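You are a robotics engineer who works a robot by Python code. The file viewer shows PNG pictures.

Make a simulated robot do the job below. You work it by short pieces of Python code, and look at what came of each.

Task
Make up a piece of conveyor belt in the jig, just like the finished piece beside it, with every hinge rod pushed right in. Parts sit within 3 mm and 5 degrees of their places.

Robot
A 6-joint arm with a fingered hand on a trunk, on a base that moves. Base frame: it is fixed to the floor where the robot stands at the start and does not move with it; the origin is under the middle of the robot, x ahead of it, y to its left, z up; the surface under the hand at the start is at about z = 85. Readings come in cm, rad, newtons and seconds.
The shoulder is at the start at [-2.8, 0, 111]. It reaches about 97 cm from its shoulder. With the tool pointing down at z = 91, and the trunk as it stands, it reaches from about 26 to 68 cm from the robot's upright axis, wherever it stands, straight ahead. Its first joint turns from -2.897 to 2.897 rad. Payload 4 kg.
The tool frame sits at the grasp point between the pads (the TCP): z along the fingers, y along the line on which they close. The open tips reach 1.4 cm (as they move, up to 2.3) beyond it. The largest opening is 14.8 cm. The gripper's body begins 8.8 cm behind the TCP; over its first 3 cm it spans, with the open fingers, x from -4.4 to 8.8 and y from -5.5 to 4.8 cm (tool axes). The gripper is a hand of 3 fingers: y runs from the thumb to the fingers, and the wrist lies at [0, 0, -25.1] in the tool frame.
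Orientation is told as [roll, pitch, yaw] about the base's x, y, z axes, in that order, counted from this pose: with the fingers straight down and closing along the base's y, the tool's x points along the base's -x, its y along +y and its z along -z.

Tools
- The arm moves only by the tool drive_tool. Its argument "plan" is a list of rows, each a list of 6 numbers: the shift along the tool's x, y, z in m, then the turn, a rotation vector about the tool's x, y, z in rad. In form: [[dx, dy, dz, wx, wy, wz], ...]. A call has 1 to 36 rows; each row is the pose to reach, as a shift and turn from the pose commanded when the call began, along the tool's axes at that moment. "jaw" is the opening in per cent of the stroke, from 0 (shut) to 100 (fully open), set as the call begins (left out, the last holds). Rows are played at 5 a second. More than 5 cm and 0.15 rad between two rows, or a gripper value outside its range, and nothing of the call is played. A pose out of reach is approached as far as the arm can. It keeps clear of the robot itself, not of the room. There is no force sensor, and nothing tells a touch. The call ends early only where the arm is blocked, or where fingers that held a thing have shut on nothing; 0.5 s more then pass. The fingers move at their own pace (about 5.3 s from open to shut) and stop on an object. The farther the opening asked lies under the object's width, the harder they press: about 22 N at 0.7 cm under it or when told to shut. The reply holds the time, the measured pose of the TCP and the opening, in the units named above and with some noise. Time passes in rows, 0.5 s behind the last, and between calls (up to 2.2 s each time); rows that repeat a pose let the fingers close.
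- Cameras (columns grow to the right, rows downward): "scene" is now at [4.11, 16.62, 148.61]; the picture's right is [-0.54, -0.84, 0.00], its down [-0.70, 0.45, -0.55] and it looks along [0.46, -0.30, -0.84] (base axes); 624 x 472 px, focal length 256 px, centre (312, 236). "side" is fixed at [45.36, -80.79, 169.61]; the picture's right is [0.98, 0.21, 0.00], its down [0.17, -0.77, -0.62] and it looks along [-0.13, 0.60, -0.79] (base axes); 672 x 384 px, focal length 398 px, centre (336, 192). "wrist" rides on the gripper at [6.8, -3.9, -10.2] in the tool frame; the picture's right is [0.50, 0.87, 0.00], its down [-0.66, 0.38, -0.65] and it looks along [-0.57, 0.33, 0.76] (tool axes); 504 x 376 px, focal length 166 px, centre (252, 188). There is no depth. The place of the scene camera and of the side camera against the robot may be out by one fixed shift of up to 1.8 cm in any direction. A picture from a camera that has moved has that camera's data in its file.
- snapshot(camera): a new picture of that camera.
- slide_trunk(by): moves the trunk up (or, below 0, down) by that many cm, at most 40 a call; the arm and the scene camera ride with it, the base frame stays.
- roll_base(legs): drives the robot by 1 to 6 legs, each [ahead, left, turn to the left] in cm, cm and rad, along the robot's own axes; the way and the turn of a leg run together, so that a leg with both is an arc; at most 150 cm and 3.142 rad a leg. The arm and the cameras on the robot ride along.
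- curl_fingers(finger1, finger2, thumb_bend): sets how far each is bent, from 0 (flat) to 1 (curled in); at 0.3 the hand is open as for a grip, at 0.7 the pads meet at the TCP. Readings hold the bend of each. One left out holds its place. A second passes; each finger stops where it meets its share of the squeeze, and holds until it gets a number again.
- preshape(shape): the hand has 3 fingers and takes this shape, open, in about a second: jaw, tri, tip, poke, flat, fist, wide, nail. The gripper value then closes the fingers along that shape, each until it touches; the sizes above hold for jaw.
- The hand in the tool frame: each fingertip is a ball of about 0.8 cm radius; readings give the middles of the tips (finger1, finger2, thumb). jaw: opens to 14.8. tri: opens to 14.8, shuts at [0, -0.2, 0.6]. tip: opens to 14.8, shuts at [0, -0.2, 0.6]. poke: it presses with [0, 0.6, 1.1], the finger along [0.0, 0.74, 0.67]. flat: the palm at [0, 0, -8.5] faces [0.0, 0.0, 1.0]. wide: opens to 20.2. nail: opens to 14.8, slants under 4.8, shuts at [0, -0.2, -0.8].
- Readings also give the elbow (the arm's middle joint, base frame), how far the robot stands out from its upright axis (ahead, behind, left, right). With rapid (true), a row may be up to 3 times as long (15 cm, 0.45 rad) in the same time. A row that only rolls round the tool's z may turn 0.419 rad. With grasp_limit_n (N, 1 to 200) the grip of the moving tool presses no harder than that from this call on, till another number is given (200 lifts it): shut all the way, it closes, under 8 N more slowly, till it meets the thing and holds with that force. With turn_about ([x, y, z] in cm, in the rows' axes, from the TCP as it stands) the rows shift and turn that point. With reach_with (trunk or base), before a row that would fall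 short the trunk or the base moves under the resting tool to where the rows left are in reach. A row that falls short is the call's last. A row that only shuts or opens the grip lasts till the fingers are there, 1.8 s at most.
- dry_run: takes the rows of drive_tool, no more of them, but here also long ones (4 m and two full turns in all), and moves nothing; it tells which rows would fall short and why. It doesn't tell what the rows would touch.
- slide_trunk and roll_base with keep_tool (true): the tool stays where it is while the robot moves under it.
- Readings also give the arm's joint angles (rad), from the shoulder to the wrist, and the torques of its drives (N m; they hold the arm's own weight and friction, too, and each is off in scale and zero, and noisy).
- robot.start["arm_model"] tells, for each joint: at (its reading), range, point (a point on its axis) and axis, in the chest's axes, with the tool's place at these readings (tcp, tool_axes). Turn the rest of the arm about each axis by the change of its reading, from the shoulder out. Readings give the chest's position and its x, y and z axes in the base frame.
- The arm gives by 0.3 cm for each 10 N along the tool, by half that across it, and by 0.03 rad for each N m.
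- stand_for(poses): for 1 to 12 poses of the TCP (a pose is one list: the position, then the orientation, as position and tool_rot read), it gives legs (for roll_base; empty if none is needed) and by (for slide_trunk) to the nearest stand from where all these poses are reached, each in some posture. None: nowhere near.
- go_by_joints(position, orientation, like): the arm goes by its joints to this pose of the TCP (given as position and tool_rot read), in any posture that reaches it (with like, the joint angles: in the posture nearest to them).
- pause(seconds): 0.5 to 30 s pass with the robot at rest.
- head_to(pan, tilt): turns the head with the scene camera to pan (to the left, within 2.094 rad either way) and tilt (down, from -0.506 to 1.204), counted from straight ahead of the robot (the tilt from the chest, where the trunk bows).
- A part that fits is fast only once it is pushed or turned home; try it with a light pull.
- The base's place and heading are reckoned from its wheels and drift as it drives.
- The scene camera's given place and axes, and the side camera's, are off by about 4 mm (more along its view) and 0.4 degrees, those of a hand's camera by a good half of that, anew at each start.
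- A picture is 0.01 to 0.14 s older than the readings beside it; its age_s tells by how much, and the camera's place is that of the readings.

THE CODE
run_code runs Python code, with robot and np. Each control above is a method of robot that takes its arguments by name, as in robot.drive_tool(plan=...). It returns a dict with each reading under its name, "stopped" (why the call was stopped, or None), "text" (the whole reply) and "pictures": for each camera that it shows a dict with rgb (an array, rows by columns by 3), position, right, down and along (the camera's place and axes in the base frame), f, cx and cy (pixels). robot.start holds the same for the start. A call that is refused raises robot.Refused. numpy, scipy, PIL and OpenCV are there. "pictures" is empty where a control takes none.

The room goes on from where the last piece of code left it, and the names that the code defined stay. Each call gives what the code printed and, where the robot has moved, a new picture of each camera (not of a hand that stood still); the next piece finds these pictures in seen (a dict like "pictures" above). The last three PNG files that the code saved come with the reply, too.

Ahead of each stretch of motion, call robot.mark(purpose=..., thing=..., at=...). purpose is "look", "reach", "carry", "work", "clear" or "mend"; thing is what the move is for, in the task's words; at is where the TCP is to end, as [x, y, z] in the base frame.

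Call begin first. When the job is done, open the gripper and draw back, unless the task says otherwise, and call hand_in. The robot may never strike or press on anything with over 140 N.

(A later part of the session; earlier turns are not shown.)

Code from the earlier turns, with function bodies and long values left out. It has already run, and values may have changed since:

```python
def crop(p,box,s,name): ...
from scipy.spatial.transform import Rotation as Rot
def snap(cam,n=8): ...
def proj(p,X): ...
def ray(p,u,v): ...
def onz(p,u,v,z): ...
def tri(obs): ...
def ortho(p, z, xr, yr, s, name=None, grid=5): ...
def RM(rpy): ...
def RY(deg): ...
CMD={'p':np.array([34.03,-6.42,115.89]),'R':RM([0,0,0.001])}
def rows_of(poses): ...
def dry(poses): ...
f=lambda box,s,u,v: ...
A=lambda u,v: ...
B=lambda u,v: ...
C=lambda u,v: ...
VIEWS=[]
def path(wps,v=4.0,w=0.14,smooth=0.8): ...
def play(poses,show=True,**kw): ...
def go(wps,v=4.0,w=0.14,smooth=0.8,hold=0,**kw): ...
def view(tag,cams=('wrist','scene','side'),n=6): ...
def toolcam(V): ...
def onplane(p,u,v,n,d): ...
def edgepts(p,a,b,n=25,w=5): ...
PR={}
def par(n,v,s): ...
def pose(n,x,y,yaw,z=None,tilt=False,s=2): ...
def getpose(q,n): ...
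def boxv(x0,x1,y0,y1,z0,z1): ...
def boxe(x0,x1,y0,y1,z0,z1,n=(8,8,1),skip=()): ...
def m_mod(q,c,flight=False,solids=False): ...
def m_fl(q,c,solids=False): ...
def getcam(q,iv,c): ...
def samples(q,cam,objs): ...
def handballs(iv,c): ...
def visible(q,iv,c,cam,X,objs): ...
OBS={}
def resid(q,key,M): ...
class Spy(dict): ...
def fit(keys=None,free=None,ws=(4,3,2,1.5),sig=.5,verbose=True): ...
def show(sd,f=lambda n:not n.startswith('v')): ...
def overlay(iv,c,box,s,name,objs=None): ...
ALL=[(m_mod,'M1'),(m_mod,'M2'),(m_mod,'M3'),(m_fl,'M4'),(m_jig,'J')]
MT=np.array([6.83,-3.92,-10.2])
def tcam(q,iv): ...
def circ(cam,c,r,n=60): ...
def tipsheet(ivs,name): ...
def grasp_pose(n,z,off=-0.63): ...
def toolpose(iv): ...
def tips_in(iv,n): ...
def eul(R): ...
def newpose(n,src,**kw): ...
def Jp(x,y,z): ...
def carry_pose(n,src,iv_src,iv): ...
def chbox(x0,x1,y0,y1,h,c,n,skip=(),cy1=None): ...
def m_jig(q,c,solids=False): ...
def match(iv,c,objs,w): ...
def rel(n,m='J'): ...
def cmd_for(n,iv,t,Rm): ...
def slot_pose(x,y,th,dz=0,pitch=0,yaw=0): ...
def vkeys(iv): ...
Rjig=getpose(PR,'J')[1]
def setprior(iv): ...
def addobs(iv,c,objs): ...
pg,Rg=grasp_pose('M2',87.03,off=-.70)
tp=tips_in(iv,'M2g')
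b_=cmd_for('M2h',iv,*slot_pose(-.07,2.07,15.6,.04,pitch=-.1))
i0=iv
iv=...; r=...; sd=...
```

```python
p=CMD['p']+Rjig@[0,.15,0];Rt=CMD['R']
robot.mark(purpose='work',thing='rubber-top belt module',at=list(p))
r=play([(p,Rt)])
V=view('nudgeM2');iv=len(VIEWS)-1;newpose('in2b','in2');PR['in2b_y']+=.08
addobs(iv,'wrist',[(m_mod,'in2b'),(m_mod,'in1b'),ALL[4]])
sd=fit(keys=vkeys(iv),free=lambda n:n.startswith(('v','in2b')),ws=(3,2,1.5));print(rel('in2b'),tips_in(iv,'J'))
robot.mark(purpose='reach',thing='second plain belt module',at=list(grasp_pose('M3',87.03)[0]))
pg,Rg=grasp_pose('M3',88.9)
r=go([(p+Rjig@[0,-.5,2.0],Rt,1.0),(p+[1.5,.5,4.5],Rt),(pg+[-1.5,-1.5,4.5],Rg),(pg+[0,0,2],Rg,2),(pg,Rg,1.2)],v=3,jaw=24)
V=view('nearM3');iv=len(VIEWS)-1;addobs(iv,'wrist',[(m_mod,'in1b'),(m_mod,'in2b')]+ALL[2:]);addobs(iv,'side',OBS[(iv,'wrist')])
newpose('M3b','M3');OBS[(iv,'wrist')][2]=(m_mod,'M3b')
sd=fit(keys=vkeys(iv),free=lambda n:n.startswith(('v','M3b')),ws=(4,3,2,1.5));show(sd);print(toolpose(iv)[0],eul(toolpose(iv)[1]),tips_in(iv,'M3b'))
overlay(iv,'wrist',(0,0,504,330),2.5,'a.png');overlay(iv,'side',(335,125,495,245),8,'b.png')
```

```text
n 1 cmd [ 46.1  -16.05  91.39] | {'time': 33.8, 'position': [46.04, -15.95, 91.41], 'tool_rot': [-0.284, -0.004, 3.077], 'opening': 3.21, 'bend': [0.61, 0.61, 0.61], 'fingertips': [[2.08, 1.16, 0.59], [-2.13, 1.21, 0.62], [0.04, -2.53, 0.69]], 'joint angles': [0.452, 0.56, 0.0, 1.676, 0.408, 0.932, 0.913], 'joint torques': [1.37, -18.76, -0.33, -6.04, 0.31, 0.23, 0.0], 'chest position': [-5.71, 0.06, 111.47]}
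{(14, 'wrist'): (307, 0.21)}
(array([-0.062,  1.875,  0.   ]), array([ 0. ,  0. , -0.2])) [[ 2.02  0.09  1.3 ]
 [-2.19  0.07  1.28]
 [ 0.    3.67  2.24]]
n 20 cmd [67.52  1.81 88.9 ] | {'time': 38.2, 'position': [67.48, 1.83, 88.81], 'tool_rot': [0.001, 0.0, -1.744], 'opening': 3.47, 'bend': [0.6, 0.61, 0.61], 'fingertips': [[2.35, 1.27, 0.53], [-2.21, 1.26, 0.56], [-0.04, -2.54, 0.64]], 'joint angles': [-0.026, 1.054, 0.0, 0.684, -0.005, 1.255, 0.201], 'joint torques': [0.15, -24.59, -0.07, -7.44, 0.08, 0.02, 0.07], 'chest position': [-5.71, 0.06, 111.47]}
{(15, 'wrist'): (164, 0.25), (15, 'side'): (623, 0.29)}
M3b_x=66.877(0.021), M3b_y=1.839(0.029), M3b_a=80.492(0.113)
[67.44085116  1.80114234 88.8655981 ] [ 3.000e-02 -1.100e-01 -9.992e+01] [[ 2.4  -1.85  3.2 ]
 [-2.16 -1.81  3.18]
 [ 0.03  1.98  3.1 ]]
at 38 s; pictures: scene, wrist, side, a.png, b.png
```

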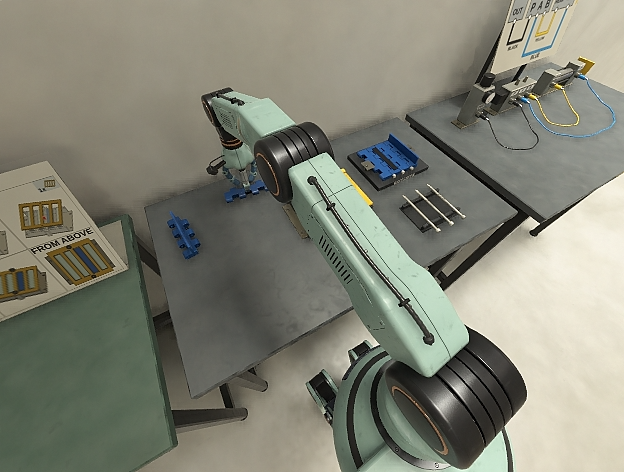

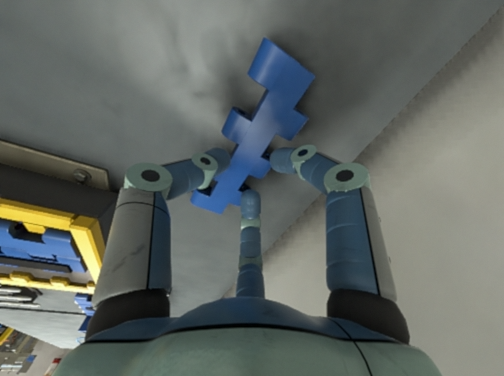

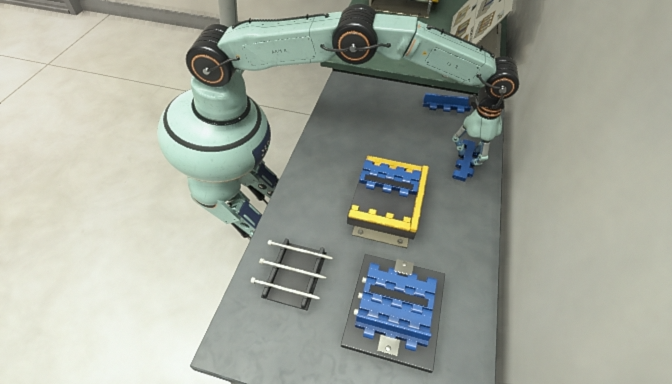

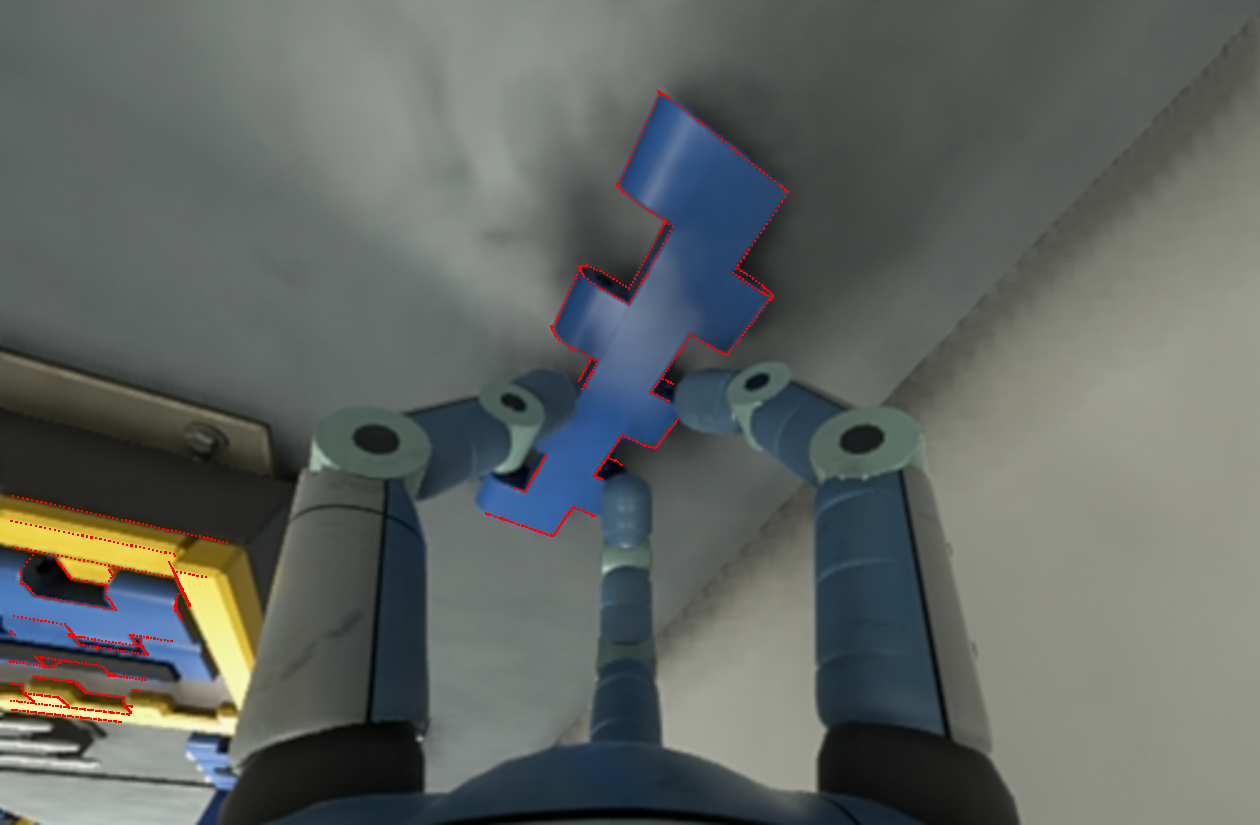

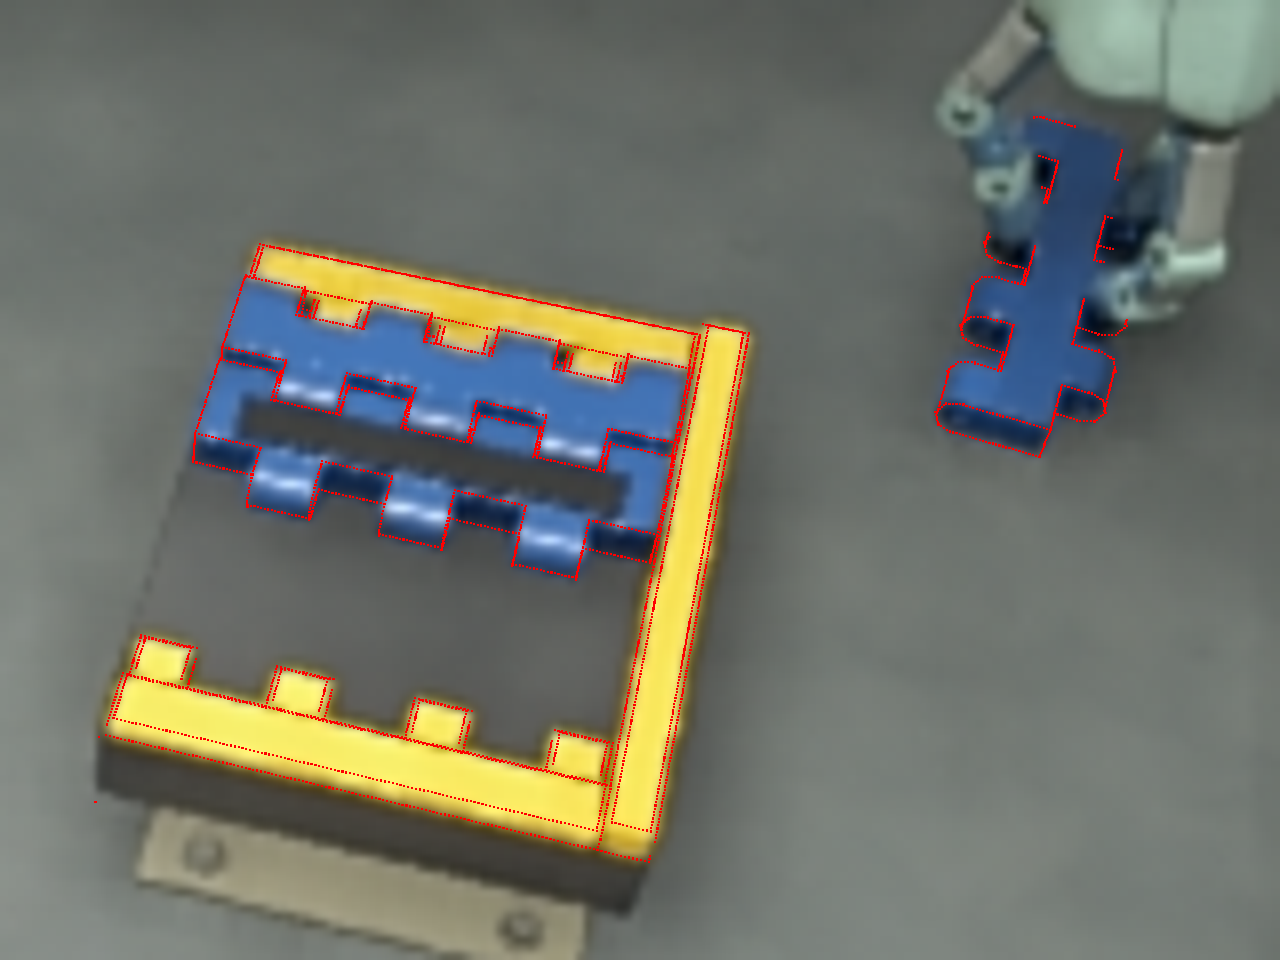

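```python
pg,Rg=grasp_pose('M3b',86.98,off=-.68);pg+=getpose(PR,'M3b')[1]@[-.03,0,0]
robot.mark(purpose='reach',thing='second plain belt module',at=list(pg))
r=go([(pg+[0,0,1.3],Rg),(pg,Rg)],v=0.7,smooth=.6)
r=play([(pg,Rg)]*2,jaw=0,grasp_limit_n=12)
V=view('gripM3');iv=len(VIEWS)-1
INJ=[(m_mod,'in1b'),(m_mod,'in2b'),ALL[4]]
newpose('M3g','M3b',z=PR['zt'],tilt=True);addobs(iv,'wrist',[(m_mod,'M3g')]+INJ)
sd=fit(keys=[(iv,'wrist')],free=lambda n:n.startswith(('v','M3g')),ws=(3,2,1.5));show(sd)
tp=tips_in(iv,'M3g');print(tp)
overlay(iv,'wrist',(120,0,400,260),3,'a.png')
if 2.3<r['opening']<3.1 and abs(PR['M3g_r'])<4 and tp[:,2].max()<1.45:
    Rj=RY(PR['J_a']-180);Rt=Rot.from_rotvec(Rjig[:,0]*np.radians(16)).as_matrix()@Rj
    pe=cmd_for('M3g',iv,*slot_pose(-.06,-1.85,16,1.8))[0]
    robot.mark(purpose='carry',thing='second plain belt module',at=list(pe-[0,0,1.7]))
    r=go([(pg+[0,0,2.5],Rg,1.2),(pg+[-4,-2,8.5],Rg,2.5),(pe+[1,1,3.5],Rt),(pe+[0,0,1.5],Rt,1.5),(pe,Rt,1.0)],v=3)
    V=view('overJ3');i0=iv;iv=len(VIEWS)-1
    carry_pose('M3h','M3g',i0,iv);addobs(iv,'wrist',[(m_mod,'M3h')]+INJ);addobs(iv,'side',OBS[(iv,'wrist')])
    sd=fit(keys=vkeys(iv),free=lambda n:n.startswith(('v','M3h','in2b')),ws=(4,3,2,1.5));print(rel('M3h'),rel('in2b'),tips_in(iv,'M3h'),tips_in(iv,'J'))
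    overlay(iv,'wrist',(130,0,430,260),4.5,'b.png')
```

```text
n 5 cmd [67.54  1.7  86.98] | {'time': 39.4, 'position': [67.59, 1.78, 87.05], 'tool_rot': [0.002, 0.001, -1.736], 'opening': 3.47, 'bend': [0.6, 0.61, 0.61], 'fingertips': [[2.35, 1.27, 0.53], [-2.21, 1.26, 0.56], [-0.04, -2.54, 0.64]], 'joint angles': [-0.024, 1.079, 0.0, 0.689, -0.003, 1.225, 0.19], 'joint torques': [0.77, -24.32, -0.14, -7.7, 0.09, 0.16, -0.03], 'chest position': [-5.71, 0.06, 111.47]}
n 2 cmd [67.54  1.7  86.98] | {'time': 40.6, 'position': [67.56, 1.66, 87.06], 'tool_rot': [0.002, 0.001, -1.736], 'opening': 2.83, 'bend': [0.64, 0.64, 0.62], 'fingertips': [[1.7, 1.11, 0.52], [-1.6, 1.16, 0.5], [0.02, -2.17, 0.62]], 'joint angles': [-0.024, 1.08, 0.0, 0.689, -0.003, 1.225, 0.19], 'joint torques': [0.43, -25.55, -0.15, -7.8, 0.07, 0.04, 0.02], 'chest position': [-5.7, 0.06, 111.47]}
{(16, 'wrist'): (113, 0.35)}
M3g_x=67.030(0.030), M3g_y=1.844(0.037), M3g_a=80.437(0.124), M3g_z=85.233(0.030), M3g_r=-1.484(0.537), M3g_p=-0.299(0.193)
[[ 1.64 -1.62  1.16]
 [-1.66 -1.67  1.2 ]
 [-0.04  1.66  1.15]]
n 22 cmd [ 45.69 -19.9   93.03] | {'time': 45.4, 'position': [45.53, -19.79, 93.03], 'tool_rot': [-0.277, -0.006, 3.079], 'opening': 2.67, 'bend': [0.64, 0.65, 0.62], 'fingertips': [[1.72, 0.96, 0.47], [-1.56, 0.97, 0.58], [-0.02, -2.19, 0.67]], 'joint angles': [0.518, 0.564, 0.0, 1.614, 0.38, 1.002, 0.88], 'joint torques': [1.92, -19.46, -0.06, -6.48, 0.34, 0.25, -0.03], 'chest position': [-5.7, 0.06, 111.47]}
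{(17, 'wrist'): (328, 0.2), (17, 'side'): (250, 0.3)}
(array([-0.233, -1.663,  2.243]), array([14.9 ,  0.11,  0.23])) (array([-0.064,  1.886,  0.   ]), array([ 0.  ,  0.  , -0.05])) [[ 1.66 -1.65  1.32]
 [-1.62 -1.64  1.22]
 [-0.06  1.51  1.18]] [[ 1.43 -3.59  3.09]
 [-1.85 -3.56  3.  ]
 [-0.3  -0.5   3.77]]
at 45 s; pictures: scene, wrist, side, a.png, b.png
```

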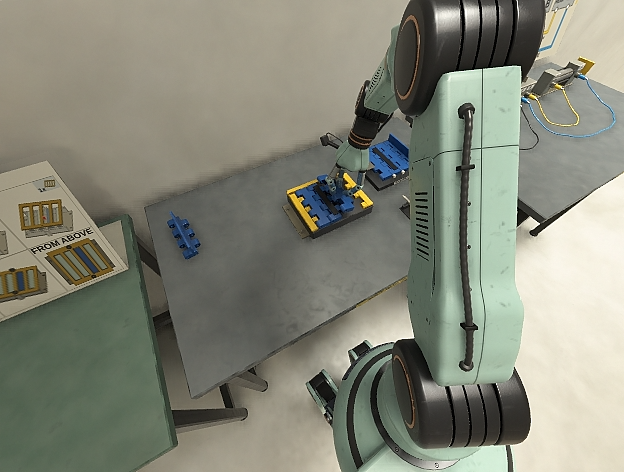

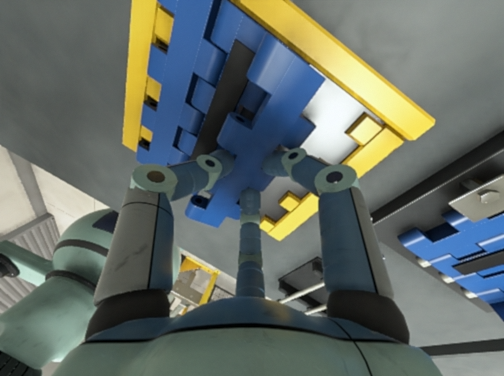

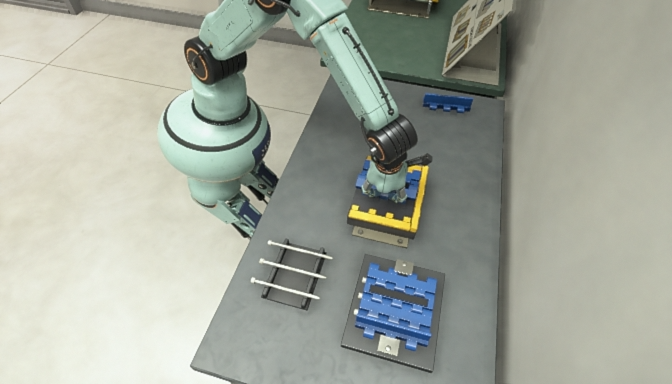

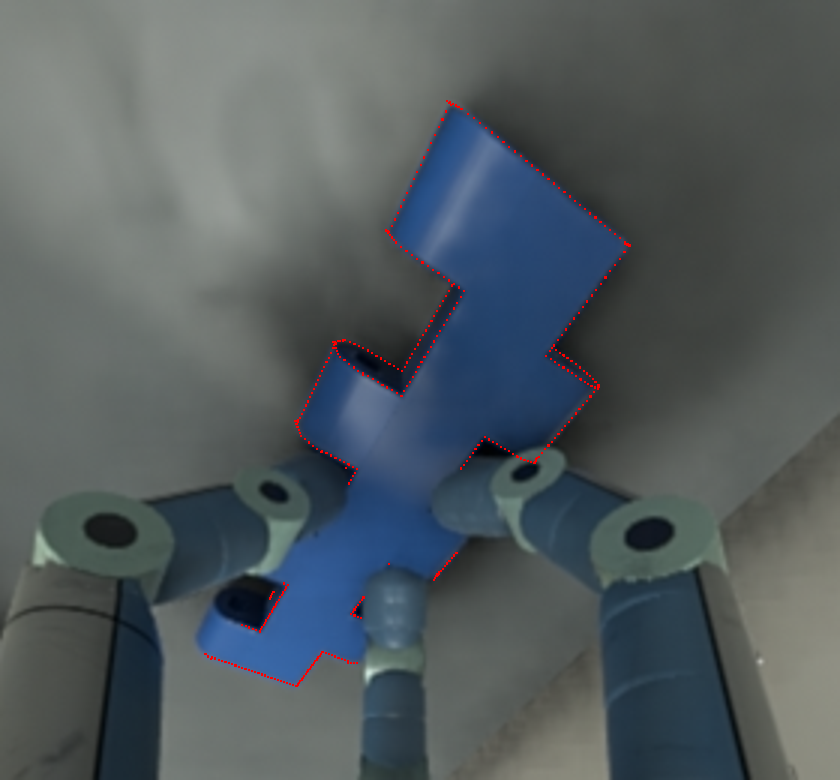

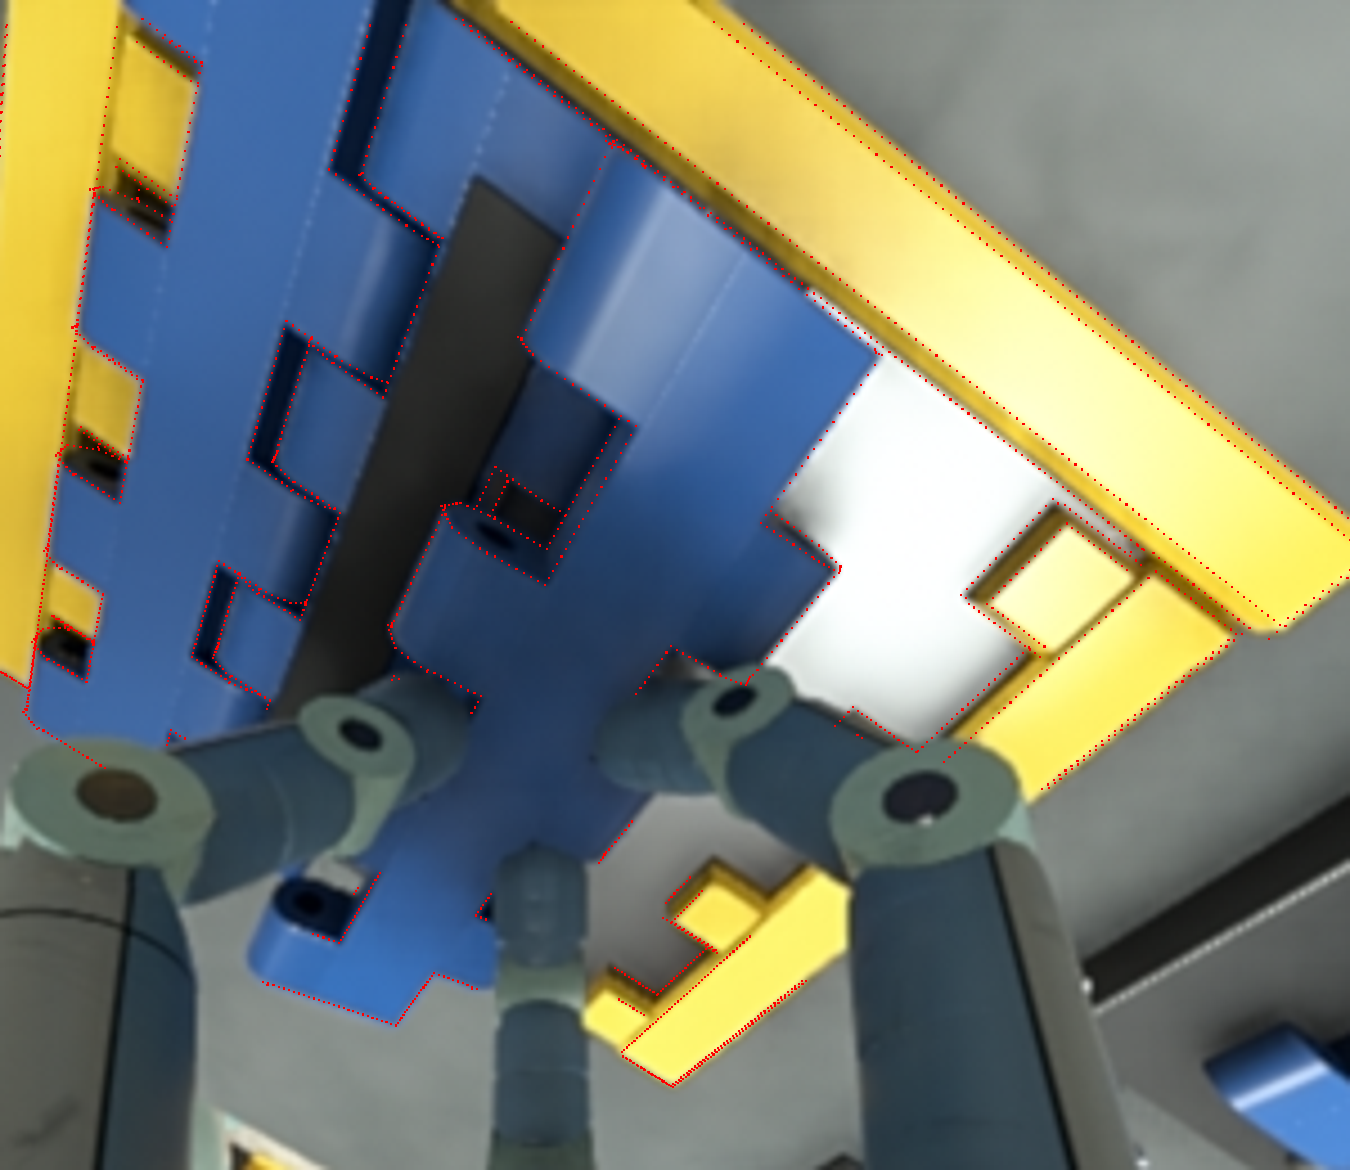

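```python
b_=cmd_for('M3h',iv,*slot_pose(-.08,-1.71,16.5,.06,pitch=0))
robot.mark(purpose='carry',thing='second plain belt module',at=list(b_[0]))
r=go([(b_[0]+[0,0,1.1],b_[1],.4),(*b_,.5)],smooth=.6)
V=view('setM3');i0=iv;iv=len(VIEWS)-1
carry_pose('M3s','M3h',i0,iv);addobs(iv,'wrist',[(m_mod,'M3s')]+INJ)
sd=fit(keys=vkeys(iv),free=lambda n:n.startswith(('v','M3s')),ws=(3,2,1.5));print(rel('M3s'),tips_in(iv,'J'))
overlay(iv,'wrist',(130,0,430,260),3.5,'a.png')
if rel('M3s')[0][2]<.8 and abs(rel('M3s')[0][0]+.065)<.11:
    robot.mark(purpose='clear',thing='second plain belt module',at=list(CMD['p']))
    r=play([(CMD['p'],CMD['R'])],jaw=22)
    V=view('relM3');iv=len(VIEWS)-1
    t=Jp(-.06,-1.95,0);pose('in3',t[0],t[1],PR['J_a']);newpose('in2c','in2b')
    INJ=[(m_mod,'in1b'),(m_mod,'in2c'),(m_mod,'in3'),ALL[4]]
    addobs(iv,'wrist',INJ)
    sd=fit(keys=vkeys(iv),free=lambda n:n.startswith(('v','in3','in2c')),ws=(4,3,2,1.5));print(rel('in3'),rel('in2c'),tips_in(iv,'J'))
    overlay(iv,'wrist',(130,0,430,260),4,'b.png')
```

```text
n 6 cmd [ 45.83 -20.08  91.39] | {'time': 47.0, 'position': [45.76, -20.19, 91.42], 'tool_rot': [-0.305, 0.002, 3.079], 'opening': 2.67, 'bend': [0.64, 0.65, 0.62], 'fingertips': [[1.72, 0.96, 0.47], [-1.56, 0.97, 0.58], [-0.02, -2.19, 0.67]], 'joint angles': [0.531, 0.602, 0.0, 1.604, 0.415, 0.993, 0.84], 'joint torques': [1.67, -18.8, -0.09, -6.52, 0.35, 0.24, 0.01], 'chest position': [-5.7, 0.06, 111.47]}
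{(18, 'wrist'): (317, 0.2)}
(array([-0.07 , -1.854,  0.682]), array([16.35, -0.1 ,  0.16])) [[ 1.61 -3.79  1.5 ]
 [-1.67 -3.76  1.39]
 [-0.13 -0.72  2.26]]
n 1 cmd [ 45.83 -20.08  91.39] | {'time': 48.1, 'position': [45.77, -20.19, 91.43], 'tool_rot': [-0.305, 0.002, 3.079], 'opening': 3.33, 'bend': [0.62, 0.62, 0.61], 'fingertips': [[2.2, 1.06, 0.57], [-2.0, 1.03, 0.47], [0.0, -2.42, 0.63]], 'joint angles': [0.531, 0.602, 0.0, 1.604, 0.415, 0.993, 0.84], 'joint torques': [1.77, -19.09, -0.03, -6.39, 0.28, 0.27, 0.0], 'chest position': [-5.7, 0.06, 111.47]}
{(19, 'wrist'): (331, 0.19)}
(array([-0.074, -1.948,  0.   ]), array([0.  , 0.  , 0.23])) (array([-0.06 ,  1.916,  0.   ]), array([ 0.  ,  0.  , -0.03])) [[ 2.09 -3.85  1.38]
 [-2.11 -3.85  1.49]
 [-0.1  -0.51  2.37]]
at 48 s; pictures: scene, wrist, side, a.png, b.png
```

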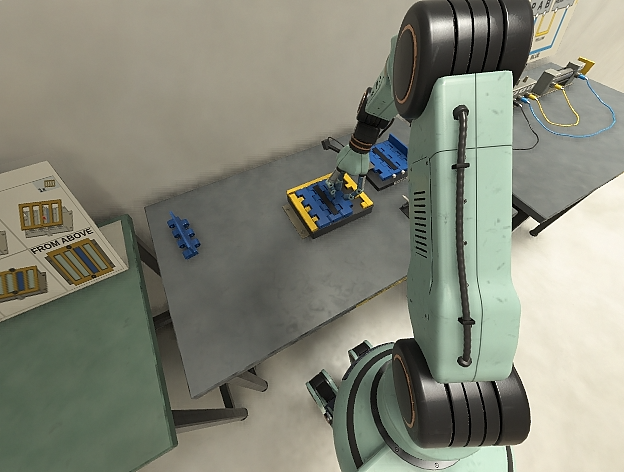

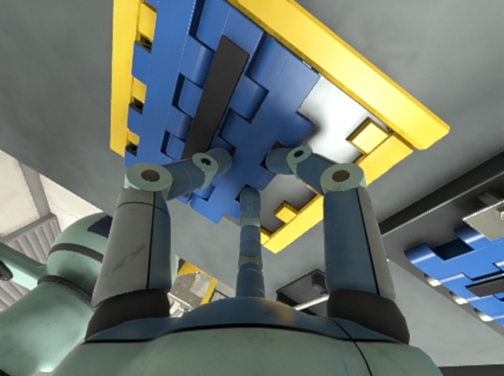

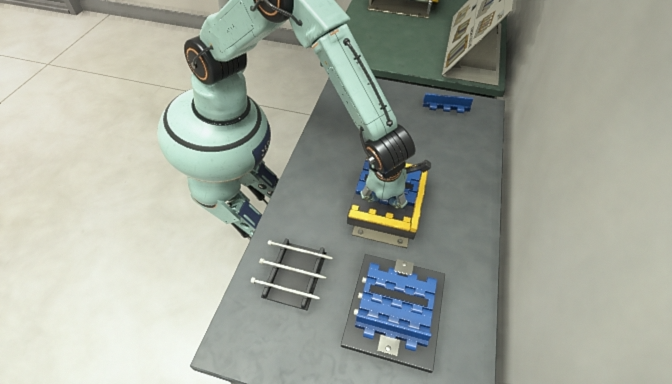

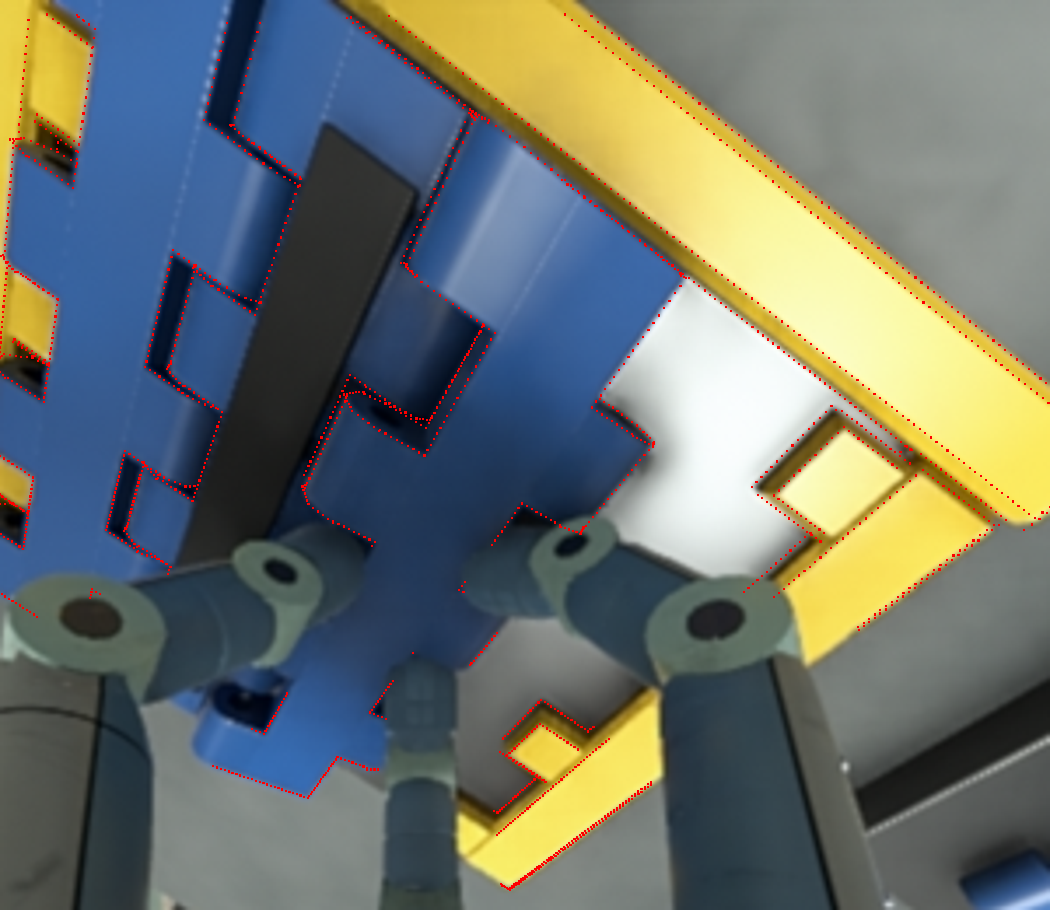

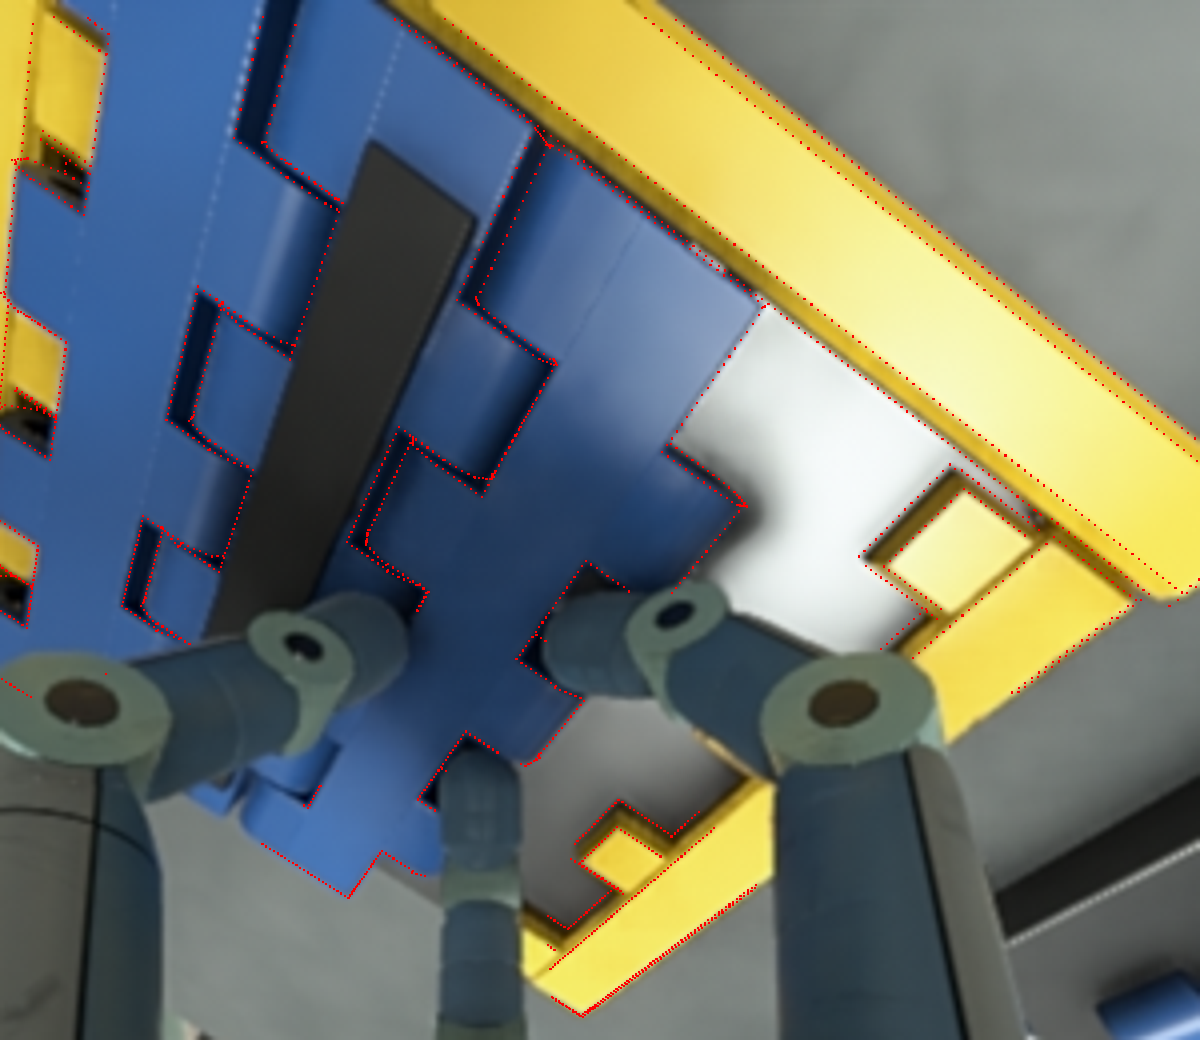

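```python
p=CMD['p'].copy();Rt=CMD['R']
t4,R4=getpose(PR,'M4');Rg=RY(PR['M4_a']);pg=t4+R4@[0,.33,PR['T']+PR['fh']+2.4]
robot.mark(purpose='reach',thing='flight belt module',at=list(pg-[0,0,3]))
ps=path([(p+Rjig@[0,-.45,2.0],Rt,1.0),(p+[.3,1,4.5],Rt),([53,2,99],RY(-90)),(pg+[0,0,2.5],Rg,2),(pg,Rg,1.2)],v=3,w=.145)
print(dry(ps));r=play(ps,jaw=24)
V=view('nearM4');iv=len(VIEWS)-1;newpose('M4b','M4');addobs(iv,'wrist',[(m_fl,'M4b')]+INJ);addobs(iv,'side',INJ)
sd=fit(keys=vkeys(iv),free=lambda n:n.startswith(('v','M4b')),ws=(4,3,2,1.5));show(sd);print(toolpose(iv)[0],eul(toolpose(iv)[1]),tips_in(iv,'M4b'))
overlay(iv,'wrist',(0,0,504,330),2.5,'a.png');overlay(iv,'side',(335,145,445,245),8,'b.png')
```

```text
would fall short: row 28, 29, 30, 31, 32 (row 28: joint 6 at its end (1 is at the shoulder); short by 0.7 cm and 1.955 rad; another posture of the arm reaches the last pose; with reach_with the robot looks for a place from which the rows are in reach)
fingertips at the last pose, as now bent (base frame): [[57.9, 26.5, 91.4], [62.0, 26.8, 91.5], [60.2, 23.0, 91.4]]
n 32 cmd [60.1  25.53 92.07] | {'time': 54.9, 'position': [60.1, 25.54, 92.13], 'tool_rot': [0.0, 0.003, 0.057], 'opening': 3.65, 'bend': [0.6, 0.6, 0.6], 'fingertips': [[2.34, 1.27, 0.54], [-2.21, 1.3, 0.61], [0.04, -2.6, 0.6]], 'joint angles': [-0.394, 0.92, 0.0, 0.892, -0.059, 1.199, -1.216], 'joint torques': [-0.74, -24.01, -0.21, -7.63, 0.04, 0.03, 0.05], 'chest position': [-5.7, 0.06, 111.47]}
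{(20, 'wrist'): (110, 0.29), (20, 'side'): (541, 0.3)}
M4b_x=60.148(0.045), M4b_y=25.181(0.045), M4b_a=3.194(0.119)
[60.12091421 25.59016064 92.04403098] [0.01 0.22 3.24] [[-2.35  1.68  6.39]
 [ 2.2   1.71  6.3 ]
 [-0.04 -2.19  6.32]]
at 55 s; pictures: scene, wrist, side, a.png, b.png
```

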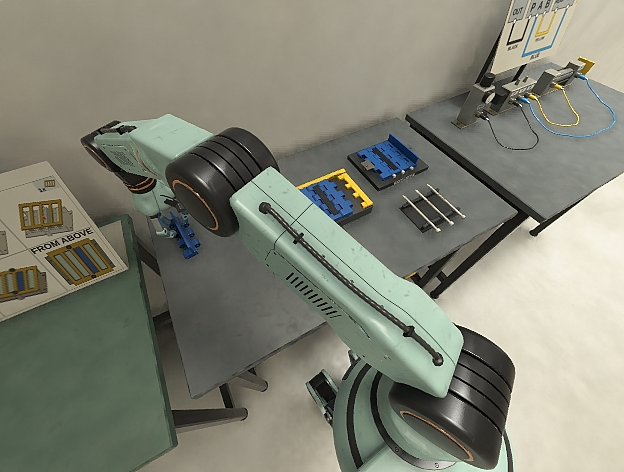

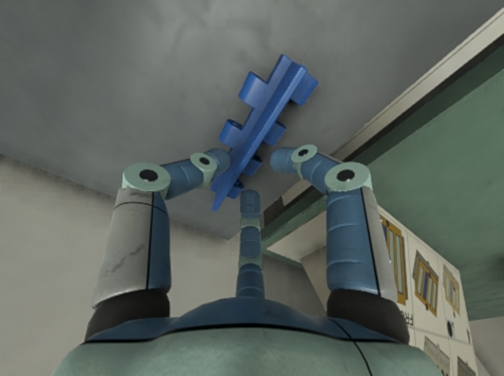

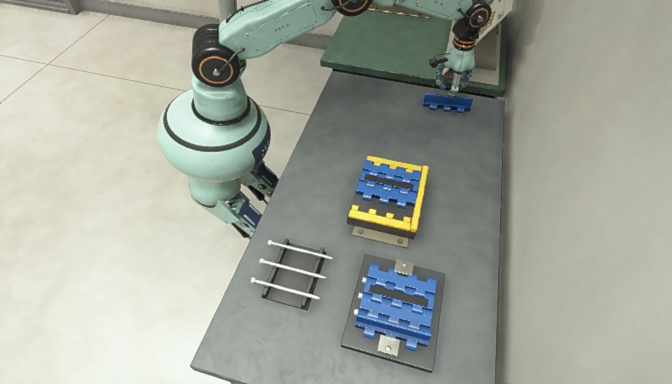

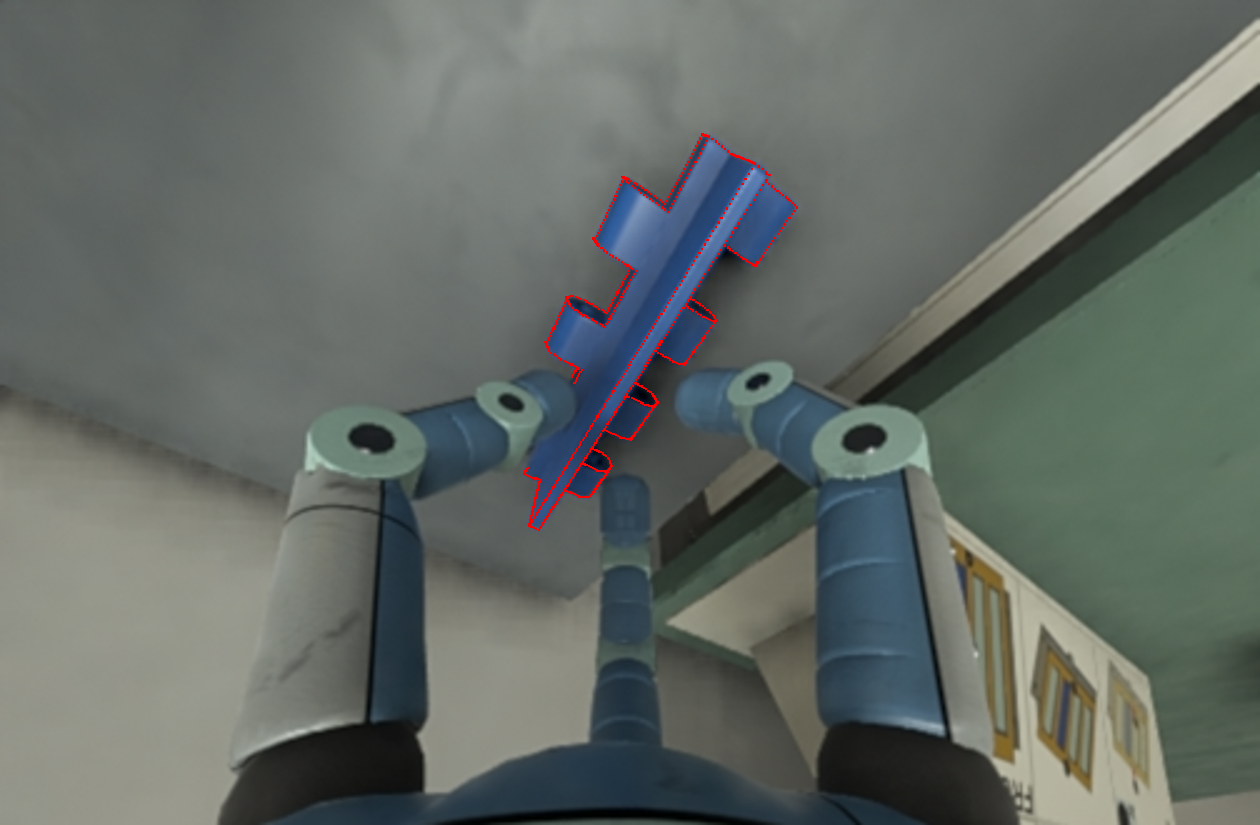

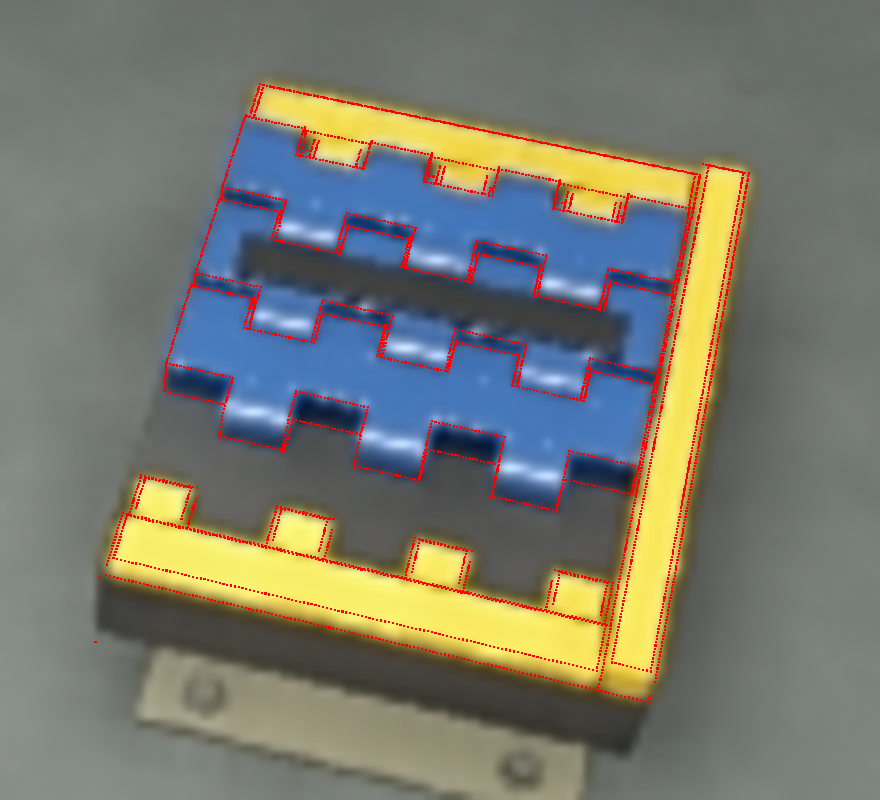

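```python
t4,R4=getpose(PR,'M4b');Rg=RY(PR['M4b_a']);pg=t4+R4@[0,.33,3.9]
robot.mark(purpose='reach',thing='flight belt module',at=list(pg))
r=go([(pg,Rg)],v=1.0,smooth=.6,jaw=16)
r=play([(pg,Rg)]*2,jaw=0,grasp_limit_n=12)
V=view('gripM4');iv=len(VIEWS)-1
newpose('M4g','M4b',z=PR['zt'],tilt=True);addobs(iv,'wrist',[(m_fl,'M4g')])
sd=fit(keys=[(iv,'wrist')],free=lambda n:n.startswith(('v','M4g')),ws=(3,2,1.5));show(sd)
tp=tips_in(iv,'M4g');print(tp)
overlay(iv,'wrist',(120,0,400,260),4,'a.png')
```

```text
n 5 cmd [60.13 25.51 89.03] | {'time': 56.2, 'position': [60.1, 25.47, 88.91], 'tool_rot': [0.0, 0.003, 0.057], 'opening': 2.28, 'bend': [0.64, 0.64, 0.64], 'fingertips': [[1.74, 0.92, 0.64], [-1.57, 0.93, 0.56], [0.03, -1.9, 0.54]], 'joint angles': [-0.391, 0.953, 0.0, 0.913, -0.059, 1.143, -1.215], 'joint torques': [-0.95, -24.05, 0.0, -7.19, 0.04, 0.02, 0.03], 'chest position': [-5.7, 0.06, 111.47]}
n 2 cmd [60.13 25.51 89.03] | {'time': 58.0, 'position': [60.1, 25.48, 88.89], 'tool_rot': [0.0, 0.003, 0.057], 'opening': 0.7, 'bend': [0.71, 0.71, 0.68], 'fingertips': [[0.58, 0.48, 0.5], [-0.65, 0.51, 0.44], [-0.01, -1.19, 0.56]], 'joint angles': [-0.391, 0.953, 0.0, 0.913, -0.059, 1.143, -1.215], 'joint torques': [-0.89, -24.55, -0.04, -7.64, 0.03, 0.04, 0.02], 'chest position': [-5.7, 0.06, 111.47]}
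{(21, 'wrist'): (87, 0.26)}
M4g_x=60.191(0.045), M4g_y=25.314(0.046), M4g_a=2.948(0.130), M4g_z=85.154(0.048), M4g_r=1.882(0.205), M4g_p=-0.475(0.225)
[[-0.65  0.79  3.29]
 [ 0.58  0.83  3.34]
 [-0.05 -0.88  3.28]]
at 58 s; pictures: scene, wrist, side, a.png
```

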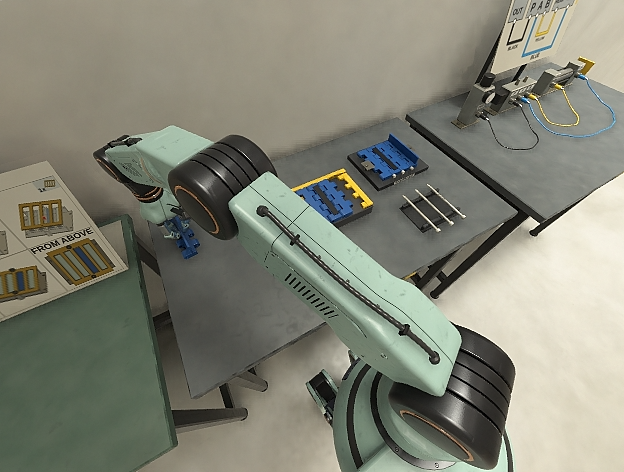

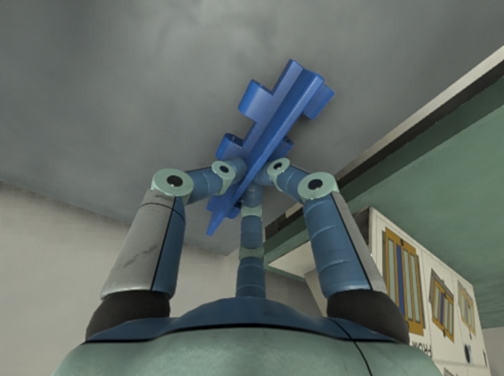

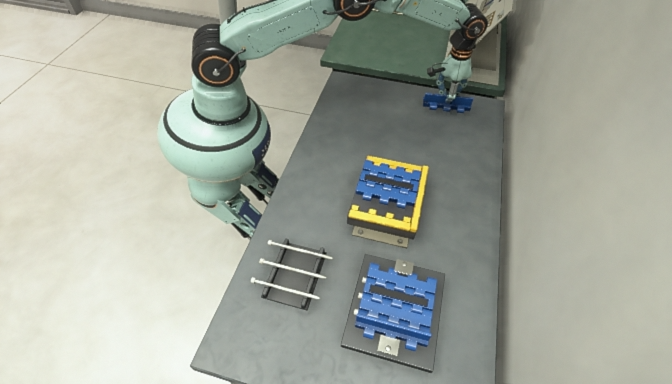

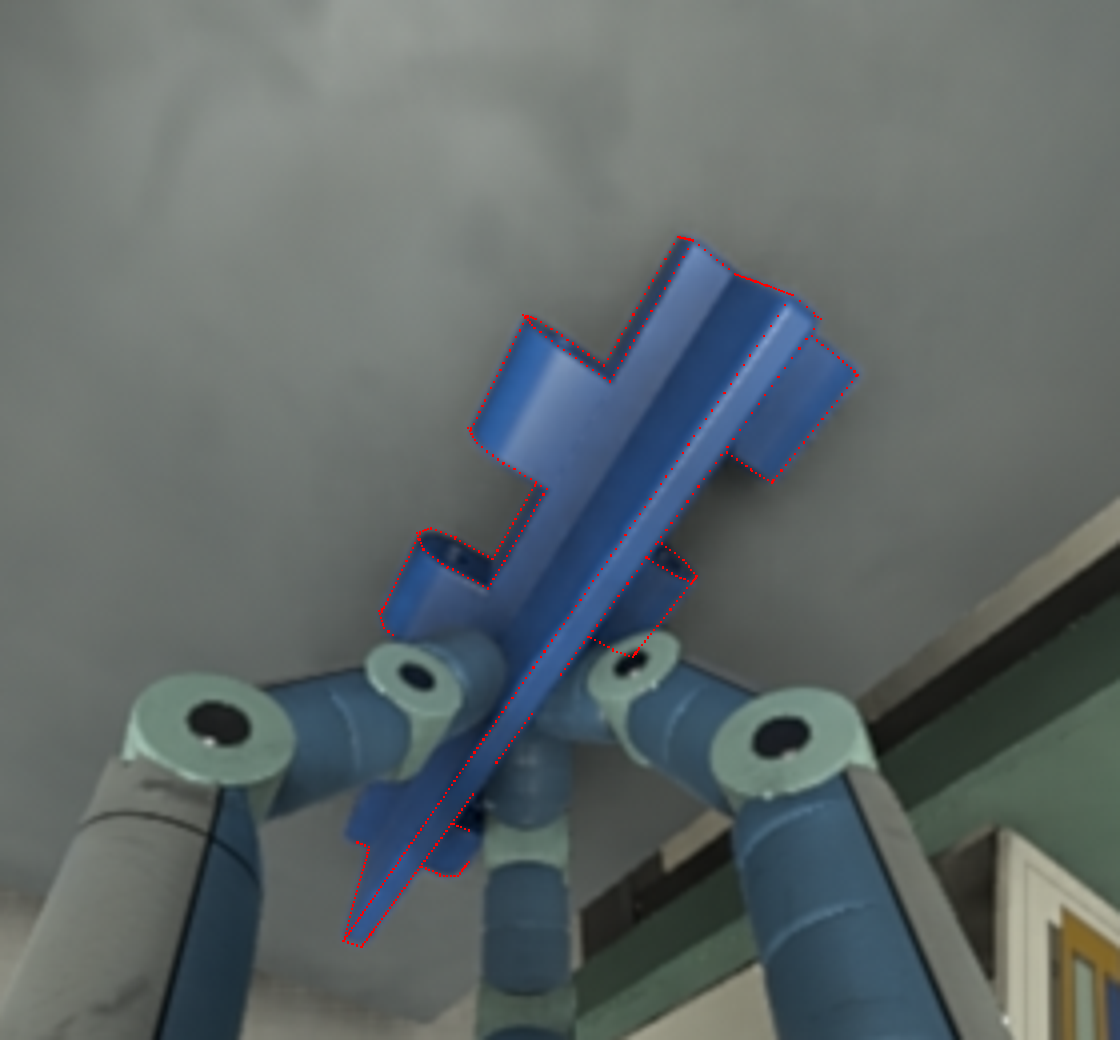

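```python
Rj=RY(PR['J_a']);pe=Jp(-.07,-5.78+.3,3.9+2.5)
robot.mark(purpose='carry',thing='flight belt module',at=list(pe-[0,0,2.5]))
r=go([(pg+[0,0,2.5],Rg,1.2),(pg+[-3,-7,10.5],Rg,2.5),(pe+[.3,2,3.5],Rj),(pe+[0,0,1.5],Rj,1.5),(pe,Rj,1.0)],v=3)
V=view('overJ4');i0=iv;iv=len(VIEWS)-1
carry_pose('M4h','M4g',i0,iv);addobs(iv,'wrist',[(m_fl,'M4h')]+INJ);addobs(iv,'side',OBS[(iv,'wrist')])
sd=fit(keys=vkeys(iv),free=lambda n:n.startswith(('v','M4h')),ws=(5,4,3,2,1.5));print(rel('M4h'),tips_in(iv,'M4h'))
overlay(iv,'wrist',(130,0,430,260),4.5,'a.png');overlay(iv,'side',(335,145,445,245),8,'b.png')
```

```text
n 26 cmd [ 45.58 -22.42  95.57] | {'time': 63.6, 'position': [45.5, -22.47, 95.44], 'tool_rot': [-0.005, 0.0, -0.059], 'opening': 0.7, 'bend': [0.71, 0.71, 0.68], 'fingertips': [[0.58, 0.48, 0.5], [-0.65, 0.51, 0.44], [-0.01, -1.19, 0.56]], 'joint angles': [0.447, 0.468, 0.0, 1.667, 0.077, 0.874, -2.004], 'joint torques': [1.43, -18.02, -0.14, -7.18, -0.03, -0.03, 0.04], 'chest position': [-5.7, 0.06, 111.47]}
{(22, 'wrist'): (322, 0.26), (22, 'side'): (374, 0.3)}
(array([-0.063, -5.635,  2.556]), array([ 2.58, -0.25, -0.27])) [[-0.65  0.79  3.25]
 [ 0.58  0.83  3.31]
 [-0.05 -0.87  3.27]]
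at 64 s; pictures: scene, wrist, side, a.png, b.png
```

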